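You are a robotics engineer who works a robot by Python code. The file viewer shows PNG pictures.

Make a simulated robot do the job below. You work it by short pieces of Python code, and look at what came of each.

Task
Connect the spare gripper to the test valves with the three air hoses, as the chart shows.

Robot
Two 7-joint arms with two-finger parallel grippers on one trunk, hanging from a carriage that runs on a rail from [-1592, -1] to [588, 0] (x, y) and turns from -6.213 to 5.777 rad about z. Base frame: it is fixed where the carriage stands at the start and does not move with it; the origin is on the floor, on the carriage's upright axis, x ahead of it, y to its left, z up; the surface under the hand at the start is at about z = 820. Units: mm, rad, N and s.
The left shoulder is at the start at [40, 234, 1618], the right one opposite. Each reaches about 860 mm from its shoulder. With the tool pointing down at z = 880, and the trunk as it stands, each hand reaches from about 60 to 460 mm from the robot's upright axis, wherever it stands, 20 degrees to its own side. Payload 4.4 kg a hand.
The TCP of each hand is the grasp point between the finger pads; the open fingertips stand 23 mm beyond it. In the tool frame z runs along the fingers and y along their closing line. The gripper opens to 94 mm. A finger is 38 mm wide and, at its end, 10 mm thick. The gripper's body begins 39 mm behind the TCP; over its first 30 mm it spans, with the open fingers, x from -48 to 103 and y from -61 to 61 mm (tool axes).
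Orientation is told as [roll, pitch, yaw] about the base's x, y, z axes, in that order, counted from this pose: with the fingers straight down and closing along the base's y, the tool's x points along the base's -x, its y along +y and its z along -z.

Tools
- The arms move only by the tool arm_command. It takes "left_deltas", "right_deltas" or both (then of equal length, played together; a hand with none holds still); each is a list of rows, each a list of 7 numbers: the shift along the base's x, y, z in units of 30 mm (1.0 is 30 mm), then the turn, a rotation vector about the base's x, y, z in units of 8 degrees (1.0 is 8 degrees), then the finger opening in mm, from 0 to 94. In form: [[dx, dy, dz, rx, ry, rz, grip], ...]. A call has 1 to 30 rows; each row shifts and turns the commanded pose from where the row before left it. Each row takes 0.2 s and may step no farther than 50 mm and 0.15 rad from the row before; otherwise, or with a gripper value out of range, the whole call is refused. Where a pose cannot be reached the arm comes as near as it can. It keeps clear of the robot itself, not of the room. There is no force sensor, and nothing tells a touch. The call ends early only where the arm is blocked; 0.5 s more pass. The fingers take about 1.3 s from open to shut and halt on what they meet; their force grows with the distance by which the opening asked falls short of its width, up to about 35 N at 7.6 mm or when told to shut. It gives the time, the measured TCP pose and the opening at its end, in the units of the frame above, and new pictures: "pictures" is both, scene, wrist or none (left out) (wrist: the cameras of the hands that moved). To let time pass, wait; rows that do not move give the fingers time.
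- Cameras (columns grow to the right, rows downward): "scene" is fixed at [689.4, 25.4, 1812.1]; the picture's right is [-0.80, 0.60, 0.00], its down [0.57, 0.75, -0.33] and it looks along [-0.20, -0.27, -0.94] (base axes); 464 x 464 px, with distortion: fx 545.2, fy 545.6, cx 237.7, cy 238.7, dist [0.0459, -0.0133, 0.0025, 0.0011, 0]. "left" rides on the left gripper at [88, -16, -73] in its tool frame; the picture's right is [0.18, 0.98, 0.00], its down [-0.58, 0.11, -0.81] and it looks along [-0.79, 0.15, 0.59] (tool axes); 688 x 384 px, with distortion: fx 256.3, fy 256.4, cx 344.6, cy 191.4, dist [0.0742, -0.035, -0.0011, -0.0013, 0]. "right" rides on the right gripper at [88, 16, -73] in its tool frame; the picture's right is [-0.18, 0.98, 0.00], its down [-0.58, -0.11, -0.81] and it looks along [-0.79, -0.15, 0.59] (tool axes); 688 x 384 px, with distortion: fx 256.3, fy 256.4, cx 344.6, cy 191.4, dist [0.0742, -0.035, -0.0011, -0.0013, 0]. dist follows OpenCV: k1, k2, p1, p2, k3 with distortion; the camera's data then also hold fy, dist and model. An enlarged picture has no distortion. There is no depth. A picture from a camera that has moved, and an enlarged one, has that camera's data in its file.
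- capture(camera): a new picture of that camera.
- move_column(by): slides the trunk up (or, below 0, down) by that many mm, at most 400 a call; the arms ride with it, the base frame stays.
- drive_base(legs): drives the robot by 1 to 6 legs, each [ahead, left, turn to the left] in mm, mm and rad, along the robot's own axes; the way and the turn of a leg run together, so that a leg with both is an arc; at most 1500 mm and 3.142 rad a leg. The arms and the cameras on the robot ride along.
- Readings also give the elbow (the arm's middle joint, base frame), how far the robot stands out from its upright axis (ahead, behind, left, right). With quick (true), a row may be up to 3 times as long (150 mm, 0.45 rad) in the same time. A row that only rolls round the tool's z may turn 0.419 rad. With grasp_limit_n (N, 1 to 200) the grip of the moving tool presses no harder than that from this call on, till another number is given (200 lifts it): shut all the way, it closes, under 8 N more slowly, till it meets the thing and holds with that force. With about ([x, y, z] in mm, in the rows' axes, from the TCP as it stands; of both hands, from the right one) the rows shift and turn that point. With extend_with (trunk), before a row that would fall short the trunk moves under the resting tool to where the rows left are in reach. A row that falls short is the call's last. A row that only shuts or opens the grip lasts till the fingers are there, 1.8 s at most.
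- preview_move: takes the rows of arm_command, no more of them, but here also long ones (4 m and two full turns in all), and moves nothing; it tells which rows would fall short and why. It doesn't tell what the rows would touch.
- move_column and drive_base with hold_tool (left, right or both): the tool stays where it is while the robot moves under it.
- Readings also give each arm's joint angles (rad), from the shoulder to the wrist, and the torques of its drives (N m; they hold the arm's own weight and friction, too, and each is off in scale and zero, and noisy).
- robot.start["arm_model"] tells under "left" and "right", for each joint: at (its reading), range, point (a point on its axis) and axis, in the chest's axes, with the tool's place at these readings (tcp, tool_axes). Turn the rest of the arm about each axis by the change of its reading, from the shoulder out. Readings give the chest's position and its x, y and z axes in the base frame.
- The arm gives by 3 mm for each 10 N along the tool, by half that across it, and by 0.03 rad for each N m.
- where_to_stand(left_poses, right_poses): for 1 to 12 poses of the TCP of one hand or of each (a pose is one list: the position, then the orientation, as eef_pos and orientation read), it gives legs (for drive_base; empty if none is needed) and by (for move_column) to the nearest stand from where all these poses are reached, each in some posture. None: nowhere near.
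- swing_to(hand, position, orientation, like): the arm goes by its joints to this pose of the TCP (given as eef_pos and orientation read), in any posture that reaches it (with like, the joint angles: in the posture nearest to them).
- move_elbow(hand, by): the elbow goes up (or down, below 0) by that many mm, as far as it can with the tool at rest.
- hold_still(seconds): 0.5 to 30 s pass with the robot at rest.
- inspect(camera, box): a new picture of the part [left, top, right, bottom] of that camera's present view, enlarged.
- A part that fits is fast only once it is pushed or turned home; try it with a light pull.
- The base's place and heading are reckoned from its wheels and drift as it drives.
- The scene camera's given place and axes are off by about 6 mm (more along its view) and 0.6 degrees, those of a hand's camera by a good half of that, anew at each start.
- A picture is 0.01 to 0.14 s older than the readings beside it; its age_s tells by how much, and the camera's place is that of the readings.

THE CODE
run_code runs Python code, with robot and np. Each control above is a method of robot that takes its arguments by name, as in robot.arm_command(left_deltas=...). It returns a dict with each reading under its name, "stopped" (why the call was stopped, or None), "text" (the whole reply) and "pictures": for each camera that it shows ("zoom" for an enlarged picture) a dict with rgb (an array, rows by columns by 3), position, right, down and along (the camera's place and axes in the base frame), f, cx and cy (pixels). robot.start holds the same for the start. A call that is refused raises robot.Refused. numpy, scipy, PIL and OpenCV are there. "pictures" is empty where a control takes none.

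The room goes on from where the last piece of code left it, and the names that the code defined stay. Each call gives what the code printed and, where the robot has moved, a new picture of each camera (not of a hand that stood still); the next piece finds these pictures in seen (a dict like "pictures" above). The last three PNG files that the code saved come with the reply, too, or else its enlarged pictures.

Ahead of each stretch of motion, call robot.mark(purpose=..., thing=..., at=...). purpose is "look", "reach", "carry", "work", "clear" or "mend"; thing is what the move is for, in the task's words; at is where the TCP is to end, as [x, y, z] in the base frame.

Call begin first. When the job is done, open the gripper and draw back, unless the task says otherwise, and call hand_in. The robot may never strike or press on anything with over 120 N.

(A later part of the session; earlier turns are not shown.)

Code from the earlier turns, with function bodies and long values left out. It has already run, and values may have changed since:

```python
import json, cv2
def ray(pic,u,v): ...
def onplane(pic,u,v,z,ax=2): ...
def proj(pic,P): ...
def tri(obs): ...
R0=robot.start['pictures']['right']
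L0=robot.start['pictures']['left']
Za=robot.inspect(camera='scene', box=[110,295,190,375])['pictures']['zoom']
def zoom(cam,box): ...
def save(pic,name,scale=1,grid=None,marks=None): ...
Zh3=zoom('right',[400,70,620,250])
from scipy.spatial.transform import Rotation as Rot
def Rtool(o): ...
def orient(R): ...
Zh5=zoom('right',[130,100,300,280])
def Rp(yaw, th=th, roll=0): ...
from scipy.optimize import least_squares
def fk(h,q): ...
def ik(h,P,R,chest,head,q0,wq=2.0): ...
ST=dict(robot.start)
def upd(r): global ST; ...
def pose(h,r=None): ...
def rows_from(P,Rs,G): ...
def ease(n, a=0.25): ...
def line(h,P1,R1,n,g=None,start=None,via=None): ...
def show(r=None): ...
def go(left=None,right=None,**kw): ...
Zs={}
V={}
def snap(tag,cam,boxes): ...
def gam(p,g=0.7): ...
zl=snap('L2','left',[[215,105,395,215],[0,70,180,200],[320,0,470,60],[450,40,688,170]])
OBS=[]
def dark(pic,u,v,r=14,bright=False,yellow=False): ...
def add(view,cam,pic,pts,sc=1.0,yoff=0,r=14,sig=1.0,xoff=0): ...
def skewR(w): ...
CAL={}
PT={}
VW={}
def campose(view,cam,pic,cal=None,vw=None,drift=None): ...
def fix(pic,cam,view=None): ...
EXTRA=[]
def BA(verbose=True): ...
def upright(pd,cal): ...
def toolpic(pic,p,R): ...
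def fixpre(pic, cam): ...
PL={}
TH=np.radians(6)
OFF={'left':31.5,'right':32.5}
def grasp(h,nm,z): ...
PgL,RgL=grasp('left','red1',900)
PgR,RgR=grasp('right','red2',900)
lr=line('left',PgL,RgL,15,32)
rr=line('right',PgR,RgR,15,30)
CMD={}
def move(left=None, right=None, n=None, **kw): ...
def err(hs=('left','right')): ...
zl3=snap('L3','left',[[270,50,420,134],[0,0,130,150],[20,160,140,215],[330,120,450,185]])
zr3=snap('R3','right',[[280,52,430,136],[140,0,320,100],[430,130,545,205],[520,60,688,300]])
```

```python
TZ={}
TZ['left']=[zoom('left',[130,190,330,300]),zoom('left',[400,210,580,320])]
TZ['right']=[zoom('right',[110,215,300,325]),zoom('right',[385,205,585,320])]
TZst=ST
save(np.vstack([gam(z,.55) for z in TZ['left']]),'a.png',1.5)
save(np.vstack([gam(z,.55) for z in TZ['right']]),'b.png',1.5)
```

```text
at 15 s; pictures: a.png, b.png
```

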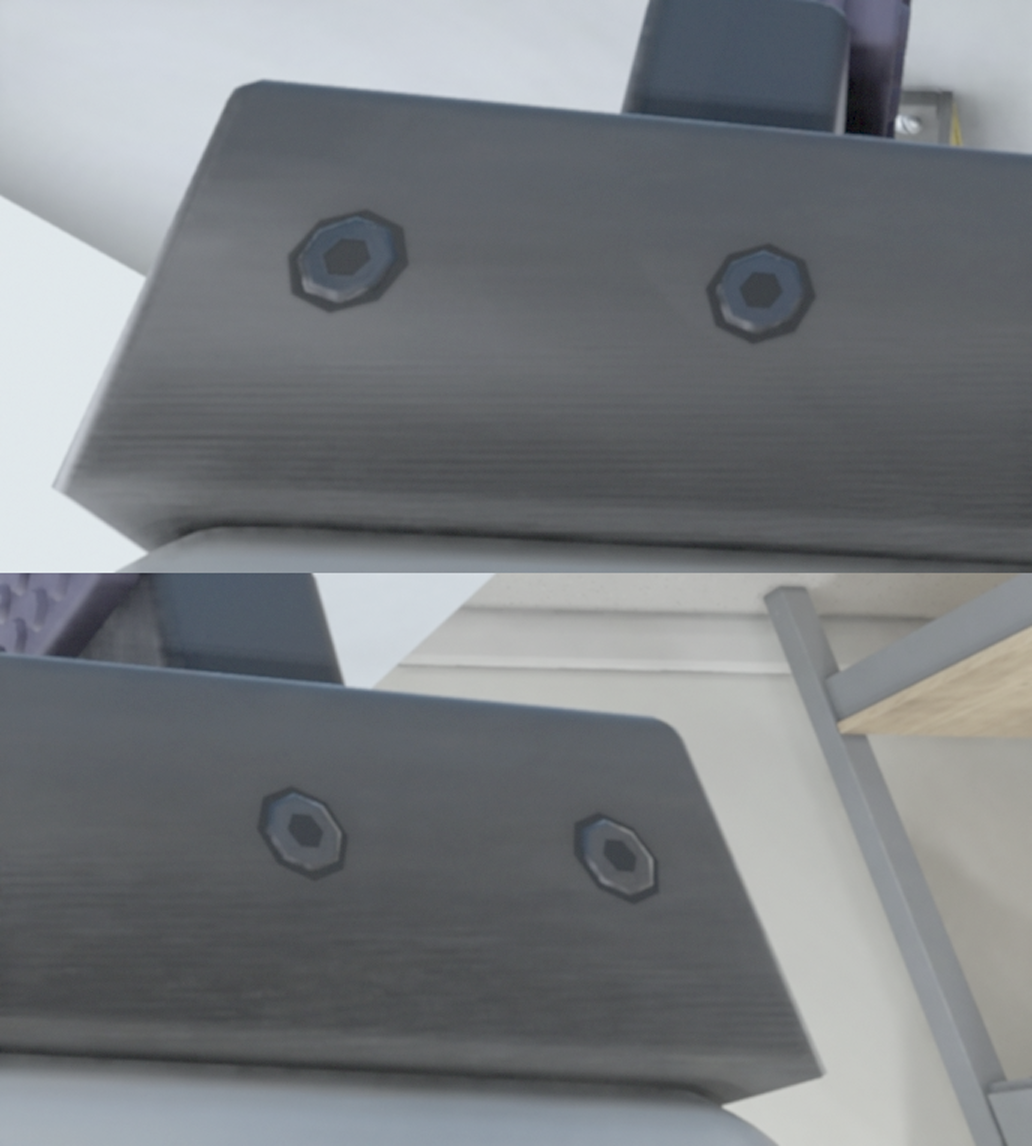

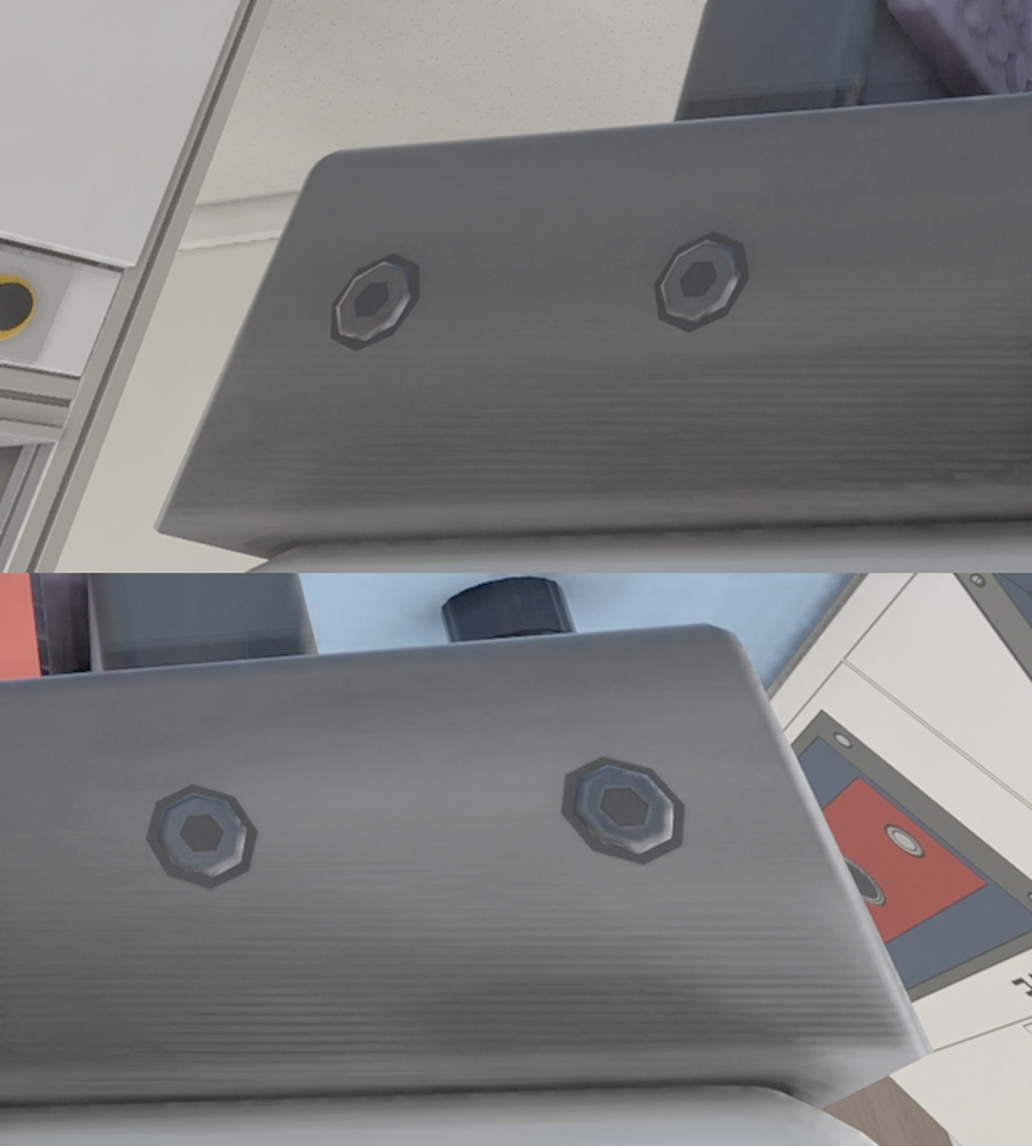

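```python
for tag in V:
    p,R=pose(V[tag]['cam'],V[tag]['st']); t=toolpic(V[tag]['full'],p,R); print(tag,t['position'],t['along'],t['right'])
for h,pic in (('left',L0),('right',R0)):
    p,R=pose(h,robot.start); t=toolpic(pic,p,R); print(h,t['position'],t['along'],t['right'])
add('R2','right',V['R2']['z'][5],dict(k1=(419,116),k2=(496,234),k3=(234,322),k4=(145,217),k5=(431,92),k6=(508,206),k7=(418,190)),sig=1.5)
add('R3','right',zr3[2],dict(k1=(335,237),k2=(614,159),k3=(611,484),k4=(387,528),k5=(310,155),k6=(582,79),k7=(476,254)),1.5,sig=1.5)
add('L3','left',zl3[1],dict(tvA=(208,706),tvB=(132,772),vbfp=(381,834),vpp=(460,931)),1.5,573,sig=1.5)
add('L3','left',zl3[2],dict(sn0=(448,874),nb0=(153,769),bc0=(62,718)),1.5,573,sig=3)
add('L2','left',zl[0],dict(nb0=(912,456),bc0=(884,452)),1.5,sig=1.5)
TOBS=[]
def addt(cam,pic,st,pts,sc=1.5,yoff=0):
    p,R=pose(cam,st); t=toolpic(pic,p,R)
    for (n,s),(X,Y) in pts.items():
        u=(X+.5)/sc-.5; v=(Y-yoff+.5)/sc-.5
        TOBS.append((cam,t['position'],np.array([t['right'],t['down'],t['along']]).T,n,s,np.array([(u-pic['cx'])/pic['f'],(v-pic['cy'])/pic['f']]),st[cam+'_gripper_width']))
addt('left',TZ['left'][0],TZst,{('o',-1):(346,257),('i',-1):(761,290),('r',-1):(53,487)})
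addt('left',TZ['left'][1],TZst,{('o',1):(620,854),('i',1):(305,830),('r',1):(824,1075)},yoff=573)
addt('right',TZ['right'][0],TZst,{('o',-1):(371,299),('i',-1):(699,279),('r',-1):(158,528)})
addt('right',TZ['right'][1],TZst,{('o',1):(625,806),('i',1):(201,832),('r',1):(932,1052)},yoff=573)
addt('left',zl3[0],TZst,{('p',-1):(318,333),('p',1):(838,420)})
addt('right',zr3[0],TZst,{('p',-1):(162,412),('p',1):(665,333)})
addt('right',Zh3,robot.start,{('p',1):(360,58)}); addt('right',Zh5,robot.start,{('p',-1):(573,76)})
import inspect as _i
XP=np.array([22.,38,17,-45, 22,48,-55, 20,1.5,23])
def toolres(xp,cal):
    r=[]
    for cam,p,Rc,n,s,m,w in TOBS:
        P={'o':[xp[0],s*xp[1],xp[3]],'i':[xp[0],s*xp[2],xp[3]],'r':[xp[4],s*xp[5],xp[6]],'p':[xp[7],s*(w/2+xp[8]),xp[9]]}[n]
        c=cal[cam]; X=(Rc@skewR(c[3:])).T@(np.array(P)-p-Rc@c[:3])
        r+=list((X[:2]/X[2]-m)/{'o':1.2e-3,'i':1.2e-3,'r':2.5e-3,'p':2e-3}[n])
    return np.r_[r,(xp[7]-19.5)/1.0,(xp[9]-23)/0.8]
def BA(verbose=True):
    global XP
    from collections import defaultdict
    cnt=defaultdict(set)
    for o in OBS: cnt[o[3]].add(o[0])
    names=sorted(n for n in cnt if len(cnt[n])>1); ob=[o for o in OBS if o[3] in names]
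    views=sorted({o[0] for o in ob}); cams=['left','right','scene']
    nr=[]
    for o in ob:
        p=o[2]; _,d=ray(p,o[4],o[5]); Rc=np.array([p['right'],p['down'],p['along']]); d=np.linalg.solve(Rc.T,d); nr.append(d[:2]/d[2])
    nr=np.array(nr); sg=np.array([np.hypot(o[6]/o[2]['f'],2e-4) for o in ob])
    for n in names:
        if n not in PT: PT[n]=tri([(fix(o[2],o[1],o[0]),o[4],o[5]) for o in ob if o[3]==n])[0]
    vinfo={o[0]:(o[1],o[2]) for o in ob}
    vi=np.array([views.index(o[0]) for o in ob]); pi=np.array([names.index(o[3]) for o in ob])
    nx=len(XP); b=21+nx; nv=len(views)
    x0=np.r_[np.concatenate([CAL.get(c,np.zeros(6)) for c in cams]),CAL.get('drift',np.zeros(3)),XP,np.concatenate([VW.get(v,np.zeros(6)) for v in views]),np.concatenate([PT[n] for n in names])]
    def unpack(x): return {**{c:x[6*i:6*i+6] for i,c in enumerate(cams)},'drift':x[18:21]}, x[b:b+6*nv].reshape(nv,6), x[b+6*nv:].reshape(-1,3)
    def res(x):
        cal,vw,P=unpack(x)
        pp=[campose(v,*vinfo[v],cal[vinfo[v][0]],vw[i],cal['drift']) for i,v in enumerate(views)]
        C=np.array([a for a,_ in pp]); Rs=np.array([c for _,c in pp])
        X=np.einsum('nij,ni->nj',Rs[vi],P[pi]-C[vi]); e=(X[:,:2]/X[:,2:]-nr)/sg[:,None]
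        e=e/np.sqrt(np.sqrt(1+(e**2).sum(1,keepdims=True)/4))
        pr=[cal['left']/np.r_[[2.2]*3,[.004]*3],cal['right']/np.r_[[2.2]*3,[.004]*3],cal['scene']/np.r_[4,4,8,[.008]*3],cal['drift']/[10,10,.02],(vw/np.r_[[.5]*3,[.001]*3]).ravel()]
        pd=dict(zip(names,P))
        return np.concatenate([e.ravel(),*pr,toolres(x[21:b],cal),*[np.atleast_1d(f(pd,cal)) for f in EXTRA]])
    sc=np.r_[np.tile([1,1,1,.002,.002,.002],3),1,1,.002,np.ones(nx),np.tile([1,1,1,.002,.002,.002],nv),np.ones(3*len(names))]
    s=least_squares(res,x0,x_scale=sc,method='trf',max_nfev=25,ftol=1e-5)
    cal,vw,P=unpack(s.x); CAL.update(cal); VW.update(dict(zip(views,vw))); PT.update(dict(zip(names,P))); XP=s.x[21:b]
    cov=np.linalg.inv(s.jac.T@s.jac); sd=np.sqrt(np.diag(cov))
    e=s.fun[:2*len(ob)].reshape(-1,2)
    if verbose:
        print('rms',np.sqrt((e**2).mean()).round(2),'n',len(ob),'tool rms',np.sqrt((toolres(XP,cal)**2).mean()).round(2),'XP',XP.round(1))
        for o,ee in zip(ob,e):
            if np.linalg.norm(ee)>2.5: print('  out',o[0],o[3],ee)
        for i,c in enumerate(cams): print(c,cal[c][:3].round(2),np.degrees(cal[c][3:]).round(2),'sd',sd[6*i:6*i+3].round(1),np.degrees(sd[6*i+3:6*i+6]).round(2))
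        print('drift',cal['drift'],{v:VW[v][:3].round(1).tolist() for v in views})
    return dict(zip(names,sd[b+6*nv:].reshape(-1,3)))
sd=BA()
for n in ('h1','h2','h3','hO','hS','hV','k5','k6','bc0','vpp','c1tp','j2tm'): print(n,PT[n].round(1),sd[n].round(1))
```

```text
L2 [ 87.796 -17.837 -72.87 ] [-0.792  0.151  0.592] [ 0.184  0.983 -0.003]
R2 [ 86.578  17.117 -72.6  ] [-0.792 -0.149  0.592] [-0.185  0.983  0.   ]
L3 [ 88.076 -16.27  -72.522] [-0.793  0.146  0.591] [0.182 0.983 0.001]
R3 [ 88.45   18.044 -72.903] [-0.792 -0.148  0.592] [-0.185  0.983 -0.001]
left [ 88.5 -17.8 -72.9] [-0.793  0.149  0.591] [ 0.184  0.983 -0.001]
right [ 88.684  15.762 -73.584] [-0.792 -0.152  0.591] [-0.186  0.983  0.003]
rms 0.45 n 176 tool rms 2.28 XP [ 24.   41.8  22.9 -47.6  22.8  50.1 -58.3  18.6   1.2  23. ]
left [-2.04  2.45 -0.8 ] [-0.21  0.24 -0.22] sd [0.2 0.7 0.6] [0.11 0.1  0.05]
right [-1.47  0.84  3.04] [-0.15  0.   -0.32] sd [0.2 0.7 0.6] [0.1  0.09 0.05]
scene [-4.06 -1.46  7.  ] [ 0.53  0.15 -0.55] sd [2.4 2.3 2. ] [0.14 0.15 0.15]
drift [-1.374  0.199  0.001] {'L0': [0.0, -0.0, 0.1], 'L2': [0.0, 0.1, 0.4], 'L3': [0.2, 0.0, 0.2], 'R0': [-0.1, 0.1, -0.1], 'R2': [-0.1, -0.3, -0.4], 'R3': [-0.0, 0.2, -0.1], 'S': [0.0, -0.1, -0.0]}
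h1 [ 632.1 -388.7  883.5] [0.7 1.  1.2]
h2 [ 587.2 -388.9  883.5] [0.6 0.9 1.2]
h3 [ 542.3 -388.9  883.5] [0.6 0.9 1.2]
hO [ 392.5 -389.5  883. ] [0.5 1.  1.3]
hS [ 347.7 -389.4  883. ] [0.6 1.  1.3]
hV [ 302.8 -389.7  883. ] [0.6 1.1 1.3]
k5 [  77.9 -237.6  820.6] [1.5 0.7 1.9]
k6 [  82.4 -264.4  821. ] [1.6 0.8 2. ]
bc0 [ 787.9 -544.   820.7] [2.3 3.2 2.2]
vpp [ 681.7 -393.9  825. ] [1.1 1.5 1.8]
c1tp [ 648.5 -393.7  945.7] [0.8 1.2 1.5]
j2tm [ 308.2 -403.2  954.5] [0.6 1.2 1.3]
at 15 s; pictures: none, as the robot has not moved
```

```python
def nomR(s):
    a=np.array([-0.7923,-s*0.149,0.5916]); a/=np.linalg.norm(a)
    r=np.array([-s*0.1843,0.9829,0]); r-=a*(a@r); r/=np.linalg.norm(r)
    return np.array([r,np.cross(a,r),a]).T
NOM={'left':(np.array([88.,-16.4,-73]),nomR(-1)),'right':(np.array([88.,16.4,-73]),nomR(1))}
TOBS=[(c,NOM[c][0],NOM[c][1],*rest) for c,_,_,*rest in TOBS]
def tcp_from_cam(cam,pic):
    Rc=np.array([pic['right'],pic['down'],pic['along']]).T; R=Rc@NOM[cam][1].T
    return np.array(pic['position'])-R@NOM[cam][0],R
def tcp_fk(h,st):
    a,b,_=fk(h,np.array(st[h+'_joint angles'])); Rc=np.array(st['chest axes']).T
    return Rc@a+np.array(st['chest position']),Rc@b
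for tag,h,pic,st in [('L0','left',L0,robot.start),('R0','right',R0,robot.start)]+[(t,V[t]['cam'],V[t]['full'],V[t]['st']) for t in V]:
    p,R=pose(h,st); pc,Rc=tcp_from_cam(h,pic); pf,Rf=tcp_fk(h,st)
    print(tag,p,'cam-read',(pc-p).round(1),np.degrees(Rot.from_matrix(Rc@R.T).as_rotvec()).round(2),'fk-read',(pf-p).round(1))
sd=BA()
for n in ('h1','h2','h3','hO','hS','hV','k5','k6','bc0','vpp','c1tp','j2tm'): print(n,PT[n].round(1),sd[n].round(1))
```

```text
L0 [ 525.9   -6.2 1230.2] cam-read [-0.5 -1.4 -0.1] [ 0.03 -0.01 -0.05] fk-read [ 0.3 -1.3  0.3]
R0 [ 351.4 -359.9 1230.5] cam-read [-0.7 -0.9  0.7] [-0.14 -0.03 -0.08] fk-read [-1.4 -1.9  0.6]
L2 [ 654.3 -221.3 1058.5] cam-read [-1.2 -0.1 -0.2] [ 0.07 -0.16 -0.01] fk-read [-0.4 -1.5  0.7]
R2 [ 223.1 -207.7 1061.6] cam-read [ 0.7 -1.4 -0.4] [ 0.  0. -0.] fk-read [ 0.6 -1.5 -0.5]
L3 [ 658.3 -227.6  900.1] cam-read [ 0.  -0.3 -0.4] [-0.07 -0.02 -0.18] fk-read [-0.5 -0.5 -1.1]
R3 [ 185.9 -169.   900.1] cam-read [ 0.2 -1.8 -0.2] [-0.07 -0.03  0.01] fk-read [ 0.6 -0.6 -1.4]
rms 0.45 n 176 tool rms 0.28 XP [ 27.4  39.4  21.6 -48.2  26.4  47.2 -58.3  19.3   0.9  22.8]
left [-0.97  1.52  0.3 ] [-0.2   0.05 -0.24] sd [0.2 0.7 0.6] [0.11 0.1  0.05]
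right [-0.41 -0.14  3.28] [-0.13 -0.28 -0.31] sd [0.2 0.7 0.6] [0.1  0.09 0.05]
scene [-5.47 -0.86  6.67] [ 0.55  0.21 -0.38] sd [2.4 2.3 2. ] [0.14 0.15 0.15]
drift [-1.19   0.442  0.002] {'L0': [0.0, 0.0, 0.0], 'L2': [0.2, -0.1, 0.4], 'L3': [-0.1, -0.2, 0.2], 'R0': [-0.1, 0.1, -0.2], 'R2': [-0.1, -0.3, -0.2], 'R3': [-0.0, 0.5, -0.2], 'S': [0.1, -0.1, -0.0]}
h1 [ 632.4 -389.9  881.5] [0.7 1.  1.2]
h2 [ 587.4 -389.9  881.5] [0.6 0.9 1.2]
h3 [ 542.5 -389.8  881.5] [0.6 0.9 1.2]
hO [ 392.5 -389.6  881.8] [0.5 1.  1.3]
hS [ 347.6 -389.5  881.8] [0.6 1.  1.3]
hV [ 302.6 -389.7  881.8] [0.6 1.  1.3]
k5 [  77.1 -237.3  818.6] [1.5 0.7 1.9]
k6 [  81.7 -264.2  819.1] [1.6 0.8 2. ]
bc0 [ 787.5 -544.7  819.6] [2.3 3.2 2.2]
vpp [ 682.  -394.7  823.1] [1.1 1.5 1.8]
c1tp [ 648.9 -394.9  943.8] [0.8 1.2 1.5]
j2tm [ 308.1 -403.1  953.4] [0.6 1.2 1.3]
at 15 s; pictures: none, as the robot has not moved
```

```python
from scipy.ndimage import map_coordinates
def projN(pic,P):
    X=(np.atleast_2d(P)-pic['position'])@np.array([pic['right'],pic['down'],pic['along']]).T
    return X[:,:2]/X[:,2:]*pic['f']+[pic['cx'],pic['cy']]
SH=np.array([7.5,26.0,6.0,10.5,2.4])  # body radius, body+collar length, collar length, pin length, pin radius
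def axisof(x): return np.array([np.cos(x[3])*np.cos(x[4]),np.sin(x[3])*np.cos(x[4]),np.sin(x[4])])
def contour(pic,x,sh,parts):
    c=x[:3]; a=axisof(x); rb,Lb,Lc,Lp,rp=sh
    w=pic['position']-c; wp=w-a*(w@a); D=np.linalg.norm(wp); e1=wp/D; e2=np.cross(a,e1)
    cur=[]
    def ring(s,r,ph): return c+s*a+r*(np.outer(np.cos(ph),e1)+np.outer(np.sin(ph),e2))
    p0=np.arccos(rb/D)
    for sg,nm in ((1,'a'),(-1,'b')):
        if 'side'+nm in parts or 'side' in parts: cur.append(ring(0,rb,np.array([sg*p0]))+np.outer(np.linspace(-Lb+2,-Lc-1,14),a))
        if 'rear' in parts: cur.append(ring(-Lb,rb-0.25,sg*np.linspace(p0+.25,p0+.8,6)))
        if 'pin' in parts: cur.append(ring(0,rp,np.array([sg*p0]))+np.outer(np.linspace(Lp-5,Lp-2.5,4),a))
    if 'band' in parts: cur.append(ring(-Lc,rb,np.linspace(-1.2,1.2,14)))
    if 'front' in parts:
        for sg in (1,-1): cur.append(ring(0,rb-0.2,sg*np.linspace(.5,1.1,5)))
    if 'tip' in parts:
        cc=c+(Lp-rp)*a; v=pic['position']-cc; v/=np.linalg.norm(v); t=a-v*(a@v); t/=np.linalg.norm(t); ph=np.linspace(-.8,.8,7)
        cur.append(cc+rp*(np.outer(np.cos(ph),t)+np.outer(np.sin(ph),np.cross(v,t))))
    U=[];N=[]
    for q in cur:
        u=projN(pic,q); t=np.gradient(u,axis=0); t/=np.linalg.norm(t,axis=1,keepdims=True)+1e-9
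        U.append(u);N.append(np.c_[-t[:,1],t[:,0]])
    return np.vstack(U),np.vstack(N)
def edges(pic,U,N,rng):
    im=cv2.GaussianBlur(pic['rgb'].astype(np.float32),(0,0),0.8); s=np.arange(-rng,rng+.01,.25)
    Q=U[:,None]+N[:,None]*s[None,:,None]
    pr=np.stack([map_coordinates(im[...,k],[Q[...,1],Q[...,0]],order=1,mode='nearest') for k in range(3)],-1)
    g=np.linalg.norm(np.gradient(pr,axis=1),axis=2)*np.exp(-.5*(s/(1.2*rng))**2)
    i=g.argmax(1); H,W=im.shape[:2]
    ok=(g.max(1)>1.0)&(i>0)&(i<len(s)-1)&(U[:,0]>2)&(U[:,0]<W-3)&(U[:,1]>2)&(U[:,1]<H-3)
    return U+N*s[i][:,None],ok
ALLP=('side','rear','band','front','tip','pin')
def fitplug(views,x0,prior=None,fitshape=False,rngs=(3.0,1.5,.8,.5,.4)):
    x=np.array(x0,float); sh=SH.copy()
    for rm in rngs:
        T=[]
        for pic,parts in views:
            U,N=contour(pic,x,sh,parts); ppm=pic['f']/((x[:3]-pic['position'])@pic['along'])
            E,ok=edges(pic,U,N,max(2.,rm*ppm)); T.append((E,N,ok))
        def f(z):
            s=z[5:] if fitshape else sh
            r=[(((contour(p,z[:5],s,pa)[0]-E)*N).sum(1)*ok) for (p,pa),(E,N,ok) in zip(views,T)]
            r=np.concatenate(r); r=r/np.sqrt(np.sqrt(1+r**2))
            return np.r_[r,prior(z) if prior else [], (z[5:]-SH)/1. if fitshape else []]
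        z=least_squares(f,np.r_[x,sh] if fitshape else x,x_scale=np.r_[1,1,1,.02,.02,[1]*5][:10 if fitshape else 5]); x=z.x[:5]
        if fitshape: sh=z.x[5:]
    return x,sh,np.sqrt((z.fun**2).mean())
def drawplug(pic,x,sh=None,parts=ALLP,scale=1.5,g=.7):
    im=cv2.resize(gam(pic,g).astype(np.uint8),None,fx=scale,fy=scale,interpolation=cv2.INTER_CUBIC)
    U,_=contour(pic,x,SH if sh is None else sh,parts)
    for u in (U+.5)*scale-.5: cv2.circle(im,(int(round(u[0]*8)),int(round(u[1]*8))),10,(0,255,0),-1,cv2.LINE_AA,3)
    return im
ZT=819.6
def ontable(z): return [(z[2]-ZT-7.5)/0.7,z[4]/0.02]
fL3=fix(zl3[0],'left','L3'); fL2=fix(zl[2],'left','L2'); fR3=fix(zr3[0],'right','R3')
def init(pic,uvr,uvt,z=None):
    z=z or ZT+7.5
    A=onplane(pic,*((np.array(uvr)+.5)/1.5-.5),z);B=onplane(pic,*((np.array(uvt)+.5)/1.5-.5),z); d=(B-A)/np.linalg.norm(B-A)
    print('len',np.linalg.norm(B-A)); return np.r_[A+26*d,np.arctan2(d[1],d[0]),0]
x1,sh1,e=fitplug([(fL3,ALLP),(fL2,ALLP)],init(fL3,(485,170),(443,478)),ontable,True); print(x1,np.degrees(x1[3:]),sh1,e)
x2,sh2,e=fitplug([(fR3,ALLP)],init(fR3,(499,180),(557,485)),ontable,True); print(x2,np.degrees(x2[3:]),sh2,e)
save(np.vstack([drawplug(fL3,x1,sh1),drawplug(fL2,x1,sh1)[:300],drawplug(fR3,x2,sh2)]),'a.png')
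```

```text
len 36.56753103123435
[ 687.626 -236.035  826.52    -0.144   -0.025] [-8.277 -1.422] [ 6.95  26.353  6.89  10.17   0.716] 0.5854409363393904
len 36.481347515099955
[ 155.15  -169.497  827.085    3.019   -0.006] [172.968  -0.332] [ 6.922 25.716  6.46  11.016  1.202] 0.43924735459622255
at 15 s; pictures: a.png
```

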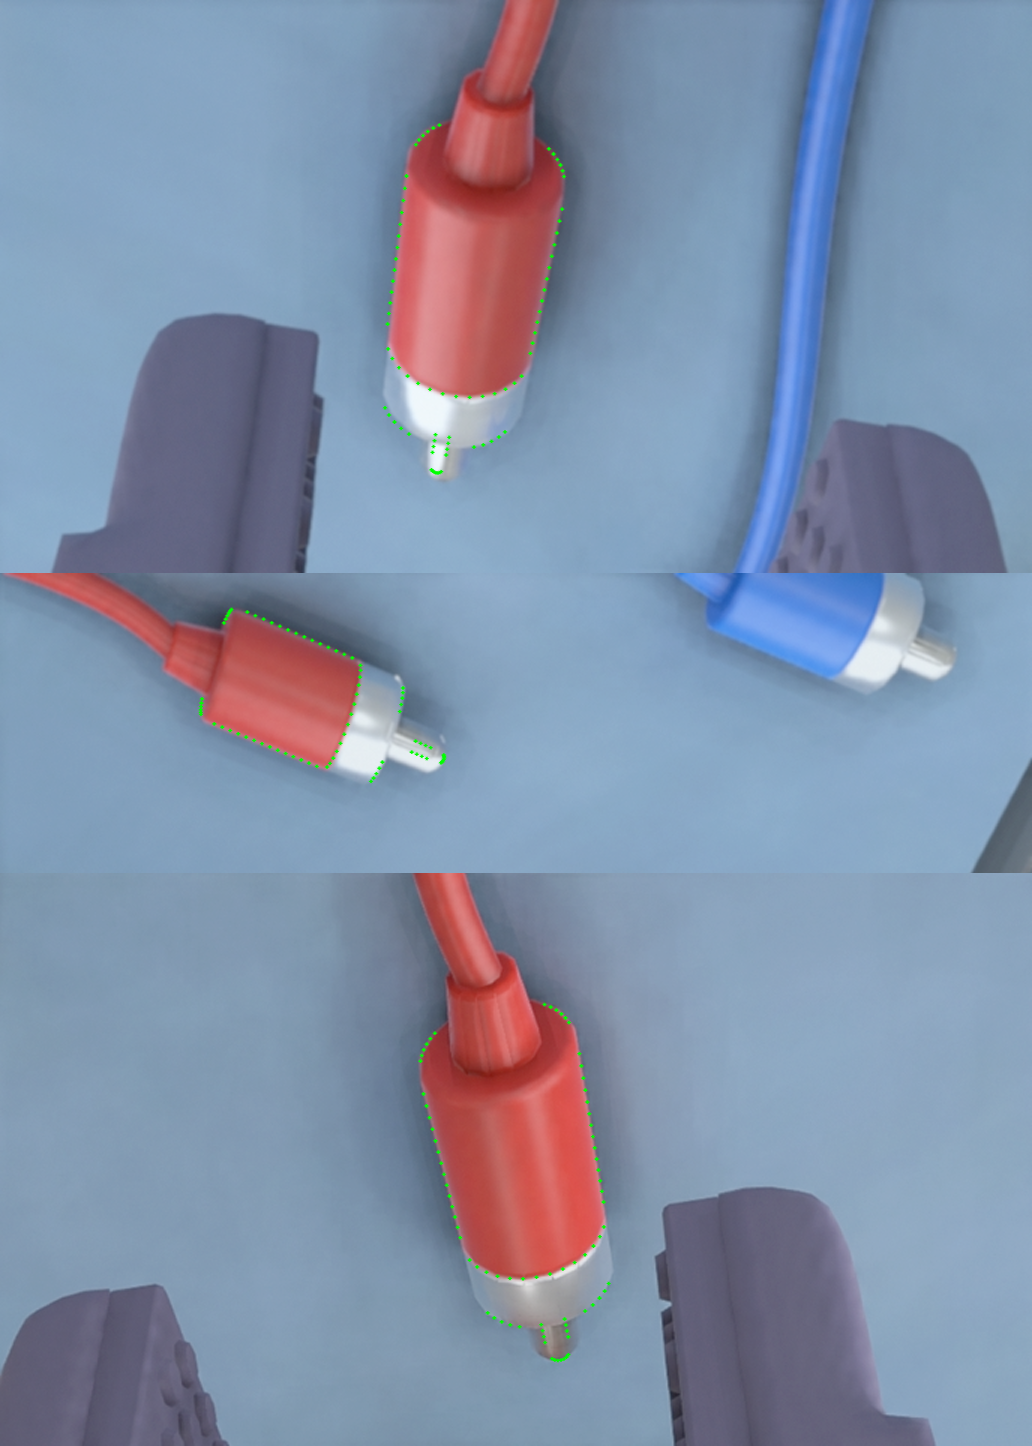

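```python
SH=np.array([6.95,26.0,6.5,11.0,2.4]); ALLP=('side','rear','band','front','tip')
def ontable(z): return [(z[2]-ZT-7.0)/0.7,z[4]/0.02]
x1,_,e1=fitplug([(fL3,ALLP),(fL2,ALLP)],x1,ontable); x2,_,e2=fitplug([(fR3,ALLP)],x2,ontable)
print(x1,np.degrees(x1[3:]),e1,x2,np.degrees(x2[3:]),e2)
PL['red1']=(x1[:3],x1[3]);PL['red2']=(x2[:3],x2[3])
LOG=[]
def est(h):
    pic=robot.capture(camera=h)['pictures'][h]; return tcp_from_cam(h,pic)
def move(left=None,right=None,n=None,**kw):
    rows={}; s0={}
    for h,t in (('left',left),('right',right)):
        if t is None: continue
        s0[h]=t.get('start') or est(h)
        rows[h]=line(h,t['P'],t['R'],n,t.get('g'),start=s0[h],via=t.get('via')); CMD[h]=(np.array(t['P'],float),t['R'])
    r=go(rows.get('left'),rows.get('right'),**kw); err(list(rows)); return r
def err(hs=('left','right')):
    for h in hs:
        p,R=pose(h); pc,Rc=est(h); pf,Rf=tcp_fk(h,ST); LOG.append((h,CMD[h][0],p,pc,pf,ST))
        print(h,'cam',pc.round(1),'err cam',(pc-CMD[h][0]).round(1),'read',(p-CMD[h][0]).round(1),'fk',(pf-CMD[h][0]).round(1),'rot',np.degrees(Rot.from_matrix(Rc@CMD[h][1].T).as_rotvec()).round(2),'w',ST[h+'_gripper_width'],'tq',ST[h+'_joint torques'])
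PgL,RgL=grasp('left','red1',845.0); PgR,RgR=grasp('right','red2',845.0); print(PgL,PgR)
r=move(dict(P=PgL,R=RgL,g=25,via=[PgL+[0,0,25]]),dict(P=PgR,R=RgR,g=25,via=[PgR+[0,0,25]]),6)
zl4=snap('L4','left',[[250,130,430,230]]); zr4=snap('R4','right',[[258,130,438,230]])
save(np.vstack([drawplug(fix(zl4[0],'left'),x1),drawplug(fix(zr4[0],'right'),x2)]),'a.png')
```

```text
[ 687.329 -235.605  826.448   -0.123   -0.033] [-7.065 -1.897] 0.5306688383842229 [ 154.653 -169.293  826.271    3.013   -0.028] [172.649  -1.591] 0.4018537234080737
[ 656.068 -231.73   845.   ] [ 186.886 -173.451  845.   ]
left cam [ 655.6 -231.5  844.2] err cam [-0.4  0.2 -0.8] read [-1.2 -0.8 -0.3] fk [-0.5 -1.1 -0.9] rot [-0.04  0.04 -0.4 ] w 25.6 tq [2.48, 4.18, 2.12, 8.41, -0.3, 0.91, 0.31]
right cam [ 187.  -173.1  844.6] err cam [ 0.1  0.4 -0.4] read [ 0.9  0.3 -0.1] fk [ 0.4  0.5 -1.1] rot [0.02 0.22 0.14] w 25.1 tq [-3.3, 0.28, -0.39, 7.27, -0.06, -0.03, 0.04]
at 17 s; pictures: scene, right, left, a.png
```

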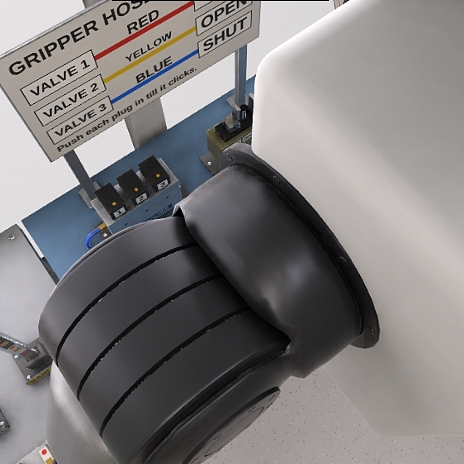

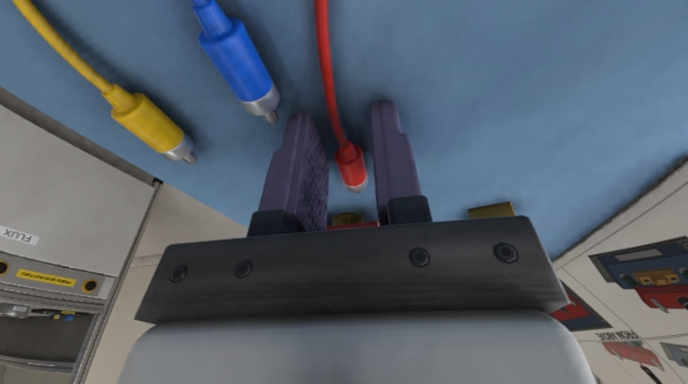

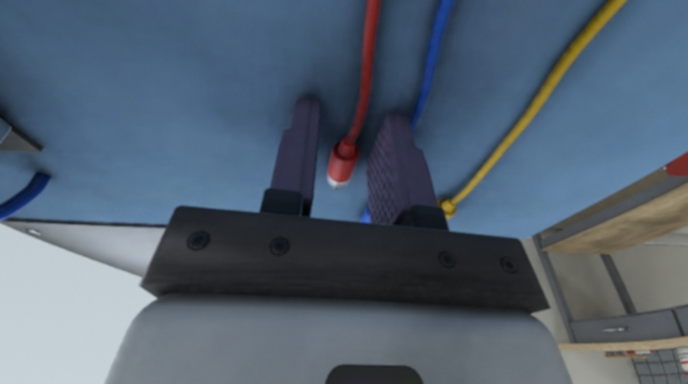

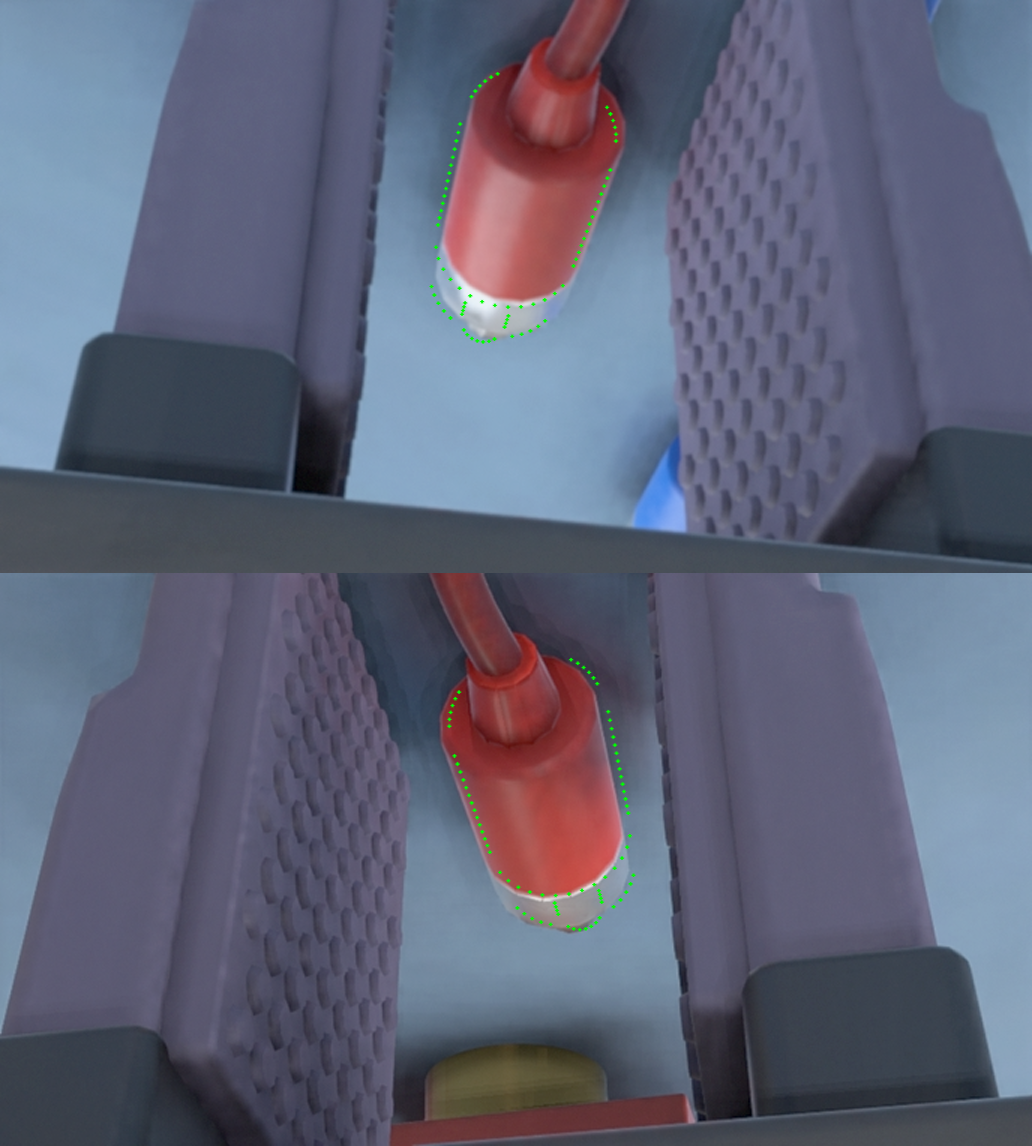

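```python
def intool(h,pic,x):
    p,R=tcp_from_cam(h,pic); return R.T@(x[:3]-p), R.T@axisof(x)
fL4=fix(zl4[0],'left'); fR4=fix(zr4[0],'right')
P4=('side','rear','band')
x1b,_,e1=fitplug([(fL4,P4)],x1,ontable,rngs=(1.5,1,.6,.4)); x2b,_,e2=fitplug([(fR4,P4)],x2,ontable,rngs=(1.5,1,.6,.4))
print(x1b,np.degrees(x1b[3:]),e1,intool('left',zl4[0],x1b)); print(x2b,np.degrees(x2b[3:]),e2,intool('right',zr4[0],x2b))
p,R=est('left'); f3=fix(V['L3']['full'],'left','L3')
print([ (R.T@(onplane(f3,*uv,822)-p)).round(0) for uv in [(401,5),(396,40),(390,70),(386,100),(382,125)]])
```

```text
[ 686.844 -234.977  826.102   -0.128   -0.025] [-7.313 -1.435] 0.42215625524973954 (array([-29.342,   0.664,  21.302]), array([-0.992,  0.003,  0.129]))
[ 154.708 -168.463  826.388    3.012   -0.017] [172.561  -0.953] 0.35419605722995384 (array([-30.478,  -0.523,  21.595]), array([-0.992, -0.004,  0.125]))
[array([34., 24., 19.]), array([18., 27., 20.]), array([ 1., 29., 22.]), array([-21.,  33.,  25.]), array([-43.,  37.,  27.])]
at 17 s; pictures: none, as the robot has not moved
```

```python
r=go([[0,0,0,0,0,0,0]],[[0,0,0,0,0,0,0]]); err()
zl5=snap('L5','left',[[280,130,400,200]]); zr5=snap('R5','right',[[288,130,408,200]])
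save(np.vstack([drawplug(fix(zl5[0],'left'),x1b),drawplug(fix(zr5[0],'right'),x2b)]),'a.png')
```

```text
left cam [ 655.9 -233.7  846.1] err cam [-0.1 -2.   1.1] read [-1.   0.1 -0.9] fk [-0.8 -1.5 -0.9] rot [-0.1   0.04 -0.54] w 12.5 tq [0.78, 3.67, 0.87, 8.49, 0.08, 0.31, 0.26]
right cam [ 185.6 -171.8  844.1] err cam [-1.3  1.6 -0.9] read [0.6 0.4 0.4] fk [ 0.9  0.5 -0.9] rot [ 0.01 -0.04  0.23] w 12.5 tq [-2.76, 0.69, -0.51, 6.93, -0.11, 0.16, 0.02]
at 18 s; pictures: scene, right, left, a.png
```

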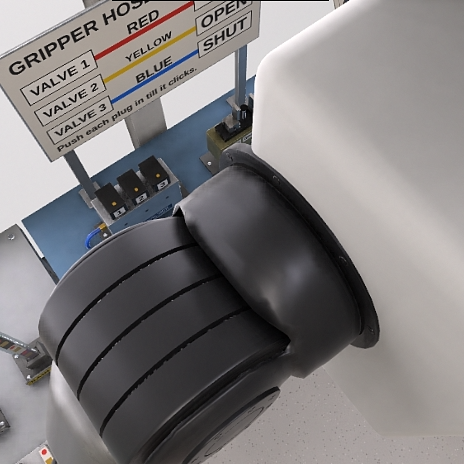

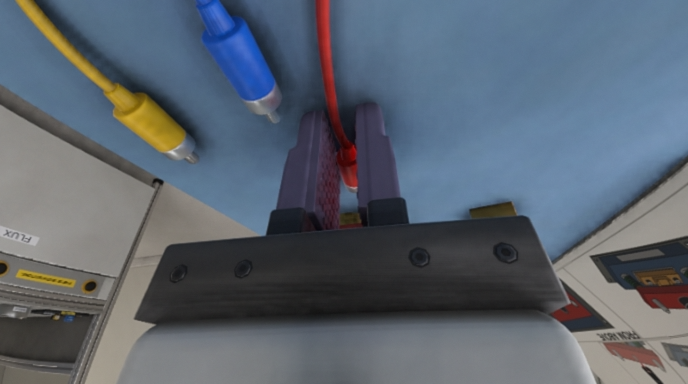

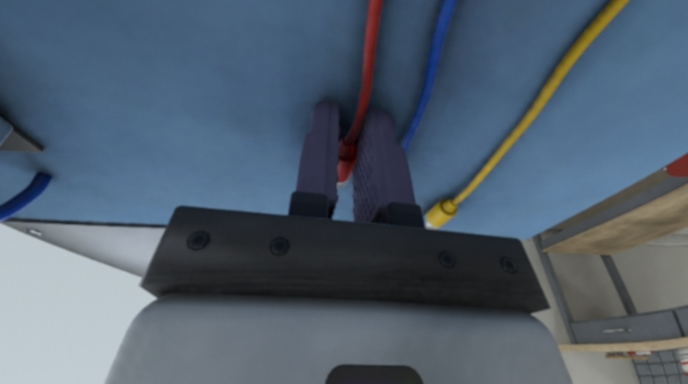

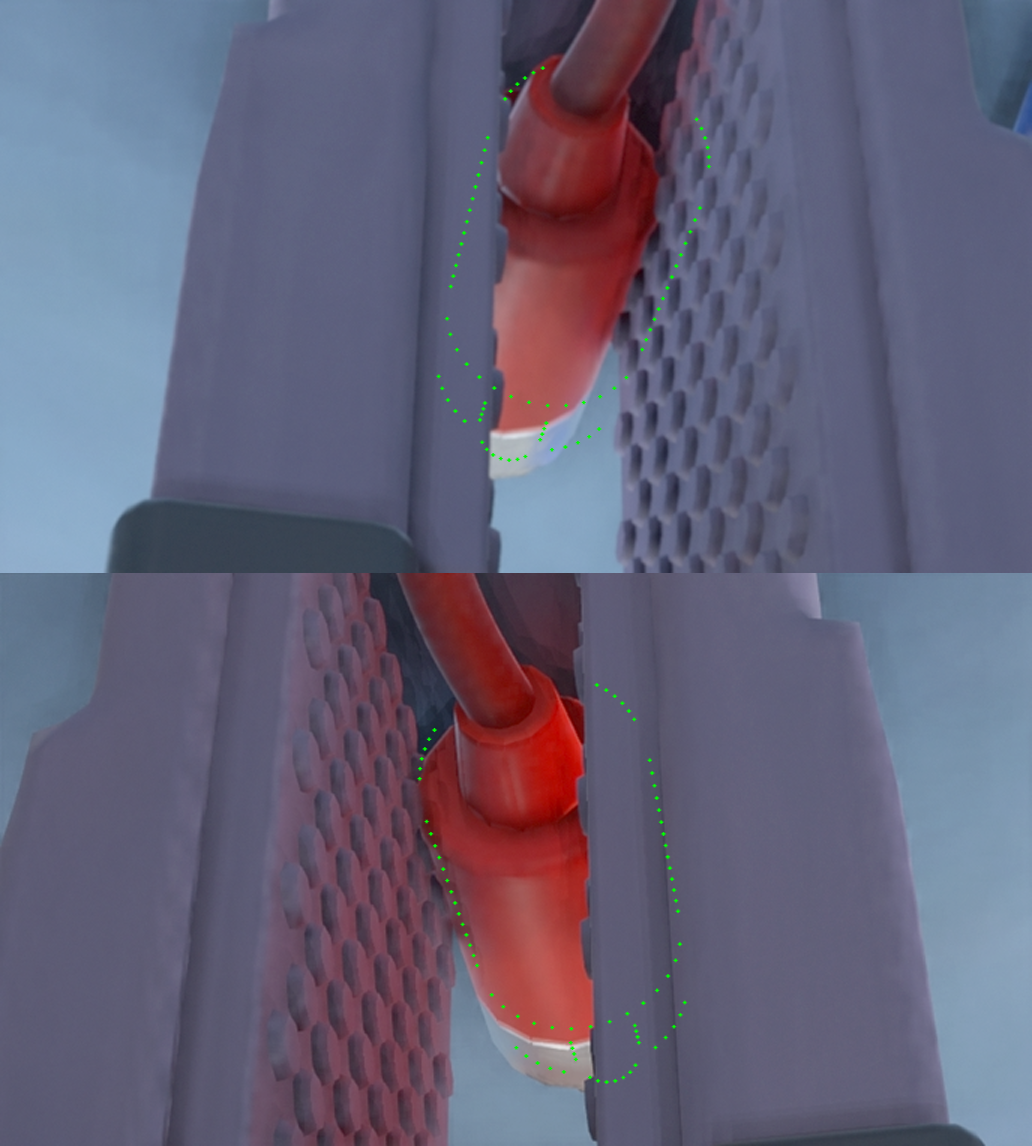

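```python
def est(h,st=None,pic=None):
    st=st or ST
    pic=pic or robot.capture(camera=h)['pictures'][h]
    pc,Rc=tcp_from_cam(h,pic); p,R=pose(h,st); pf,Rf=tcp_fk(h,st)
    return (pc+p+pf)/3, Rot.from_matrix([Rc,R]).mean().as_matrix()
def toolview(h,pic):
    # picture with the calibrated camera placed in the tool frame
    p,Rc=NOM[h]; c=CAL[h]; Rn=Rc@skewR(c[3:]); q=dict(pic); q.update(position=p+Rc@c[:3],right=Rn[:,0],down=Rn[:,1],along=Rn[:,2]); return q
# hand frame H: x ahead along the plug, y to the left, z up, origin TCP
RH=Rp(0,TH)
def handview(h,pic):
    q=toolview(h,pic)
    for k in ('position','right','down','along'): q[k]=RH@q[k]
    return q
for h,z4,z5,xx in (('left',zl4[0],zl5[0],x1b),('right',zr4[0],zr5[0],x2b)):
    x0=np.r_[RH@intool(h,z4,xx)[0],0,0]
    xa,_,e=fitplug([(handview(h,z4),P4)],x0,lambda z:[z[4]/0.01,(z[2]+17.9)/0.8],rngs=(1.5,1,.6,.4)); print(h,xa,np.degrees(xa[3:]),e)
    if h=='left': HL=xa.copy()
    else: HR=xa.copy()
HL[1]=HL[3]=HR[1]=HR[3]=0
save(np.vstack([drawplug(handview('left',zl5[0]),HL),drawplug(handview('right',zr5[0]),HR)]),'a.png')
YF=-np.pi/2
def atport(port,H,gap,R=None):
    # TCP with the pin's tip 'gap' mm before the face
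    Rz=Rot.from_euler('z',YF).as_matrix()
    tip=H[:3]+SH[3]*axisof(H)
    return PT[port]+[0,gap,0]-Rz@tip
RI=Rp(YF,TH)
TL=atport('h1',HL,20); TR=atport('hV',HR,20); print(TL,TR)
sL=(CMD['left'][0]+[-.5,-.7,-.3],CMD['left'][1]); sR=(CMD['right'][0]+[.3,.6,-.4],CMD['right'][1])
tl=dict(P=TL,R=RI,start=sL,via=[sL[0]+[-5,0,60],TL+[0,45,15]]); tr=dict(P=TR,R=RI,start=sR,via=[sR[0]+[5,0,60],TR+[-20,55,15]])
lr=line('left',tl['P'],RI,16,start=sL,via=tl['via']); rr=line('right',tr['P'],RI,16,start=sR,via=tr['via'])
print(robot.preview_move(left_deltas=lr,right_deltas=rr)['text'])
print(np.c_[np.cumsum(np.array(lr)[:,:3],0)*30+sL[0],np.cumsum(np.array(lr)[:,5])*8,np.cumsum(np.array(rr)[:,:3],0)*30+sR[0],np.cumsum(np.array(rr)[:,5])*8].round(0))
```

```text
left [ 31.905   0.653 -18.262  -0.004  -0.009] [-0.255 -0.541] 0.46297754700416754
right [ 32.81   -0.544 -18.305  -0.003  -0.008] [-0.159 -0.453] 0.3846190575426026
[ 632.369 -326.985  899.844] [ 302.612 -325.886  900.177]
every row is in reach
[[ 655. -232.  848.   -2.  188. -173.  848.    2.]
 [ 655. -233.  855.   -5.  189. -174.  855.    6.]
 [ 653. -234.  864.  -10.  192. -177.  864.   12.]
 [ 651. -238.  874.  -16.  199. -183.  874.   19.]
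 [ 649. -242.  883.  -23.  207. -192.  883.   26.]
 [ 647. -248.  890.  -29.  217. -203.  890.   34.]
 [ 644. -255.  896.  -35.  228. -215.  896.   41.]
 [ 642. -263.  900.  -41.  239. -229.  901.   49.]
 [ 640. -271.  903.  -48.  251. -243.  904.   56.]
 [ 638. -281.  905.  -54.  263. -259.  906.   63.]
 [ 636. -290.  906.  -60.  274. -274.  906.   71.]
 [ 634. -300.  906.  -67.  284. -290.  906.   78.]
 [ 633. -311.  904.  -73.  293. -305.  904.   86.]
 [ 633. -319.  902.  -78.  298. -315.  903.   91.]
 [ 632. -324.  901.  -81.  301. -322.  901.   95.]
 [ 632. -327.  900.  -83.  303. -326.  900.   97.]]
at 18 s; pictures: scene, a.png
```

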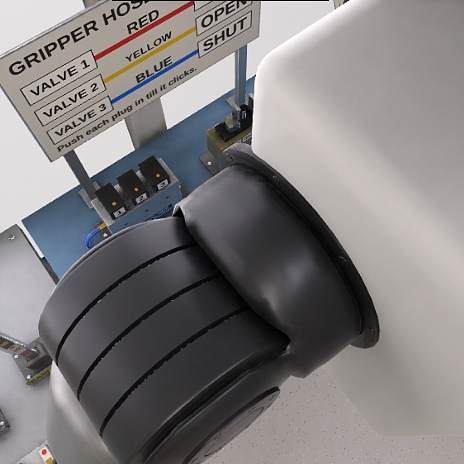

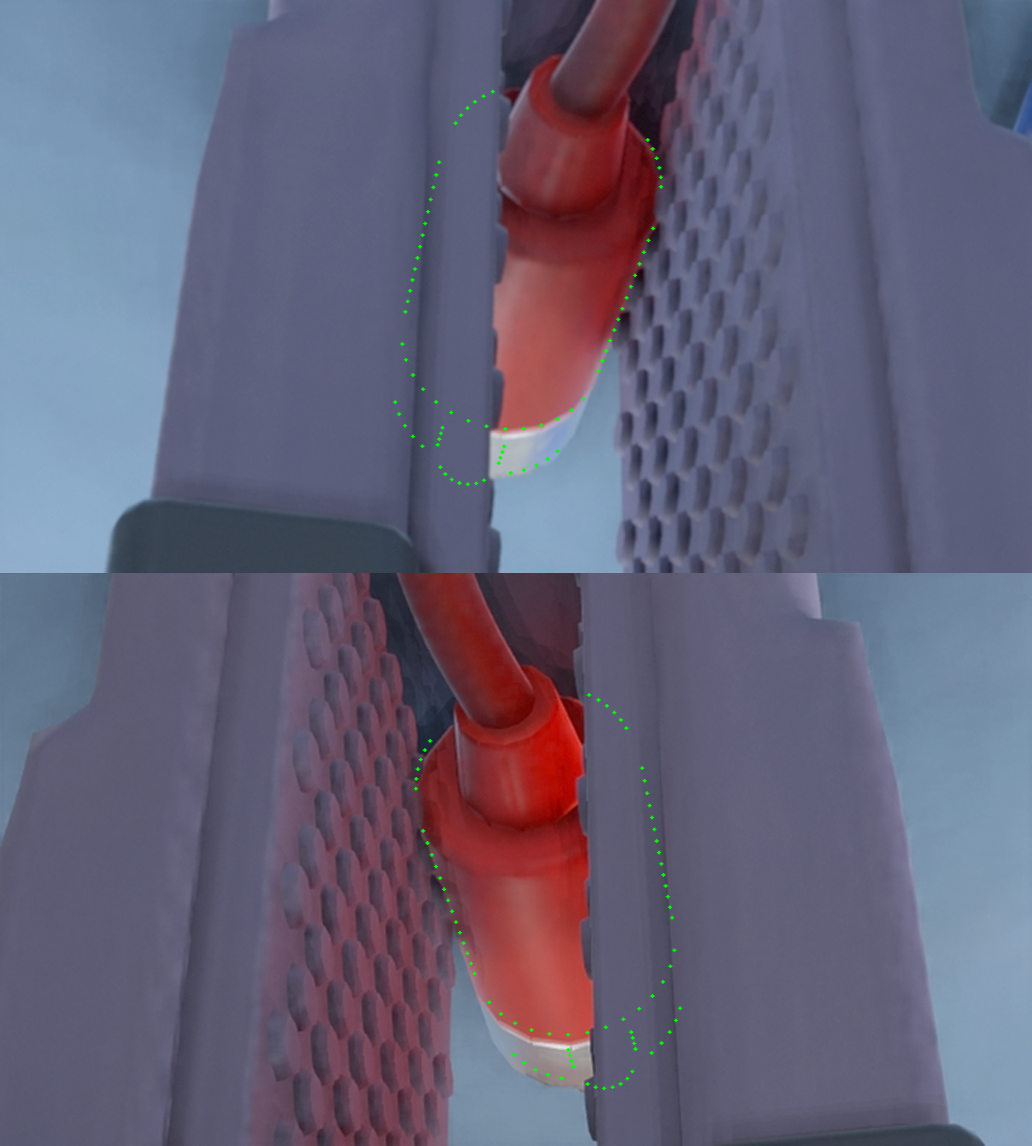

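```python
robot.mark(purpose='carry',thing='red air hose to valve 1 and VAC',at=[float(x) for x in TL])
r=move(tl,tr,16); show()
zl6=snap('L6','left',[[280,130,400,200],[130,90,330,220],[360,90,540,230]]); zr6=snap('R6','right',[[288,130,408,200],[380,90,560,225],[150,70,330,240]])
save(np.vstack([drawplug(handview('left',zl6[0]),HL),drawplug(handview('right',zr6[0]),HR)]),'a.png')
save(np.vstack([gam(z) for z in zl6[1:]]),'b.png',1.5); save(np.vstack([gam(z) for z in zr6[1:]]),'c.png',1.5)
```

```text
left cam [ 632.7 -327.3  900. ] err cam [ 0.4 -0.3  0.2] read [ 1.4 -0.3  0.4] fk [ 0.9 -0.3 -0.4] rot [ 0.04  0.1  -0.26] w 12.5 tq [8.8, 5.47, 3.53, 8.52, 0.21, 0.54, 0.14]
right cam [ 302.8 -325.   899.2] err cam [ 0.2  0.9 -1. ] read [-0.2  0.5 -0.7] fk [ 0.3  1.8 -1.3] rot [-0.22 -0.12  0.15] w 12.5 tq [7.7, 1.18, 1.22, 8.71, 0.04, 0.23, 0.0]
left [633.8, -327.3, 900.2] [-0.001, -0.105, -1.575] w 12.5 q [0.33, 0.585, -1.253, 1.588, 0.436, -1.126, 1.066] el [871.2, -148.7, 1214.2] tq [8.8, 5.47, 3.53, 8.52, 0.21, 0.54, 0.14]
right [302.4, -325.4, 899.5] [0.002, -0.109, -1.569] w 12.5 q [-0.04, 0.337, -0.66, 1.6, 0.178, -1.278, 0.679] el [114.2, -60.0, 1160.2] tq [7.7, 1.18, 1.22, 8.71, 0.04, 0.23, 0.0]
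t 21.6 [457.1, 4.1, -1.548] [454.8, 0.5, 1517.3] [374.0, 94.0, 496.0, 420.0]
at 22 s; pictures: scene, right, left, a.png, b.png, c.png
```

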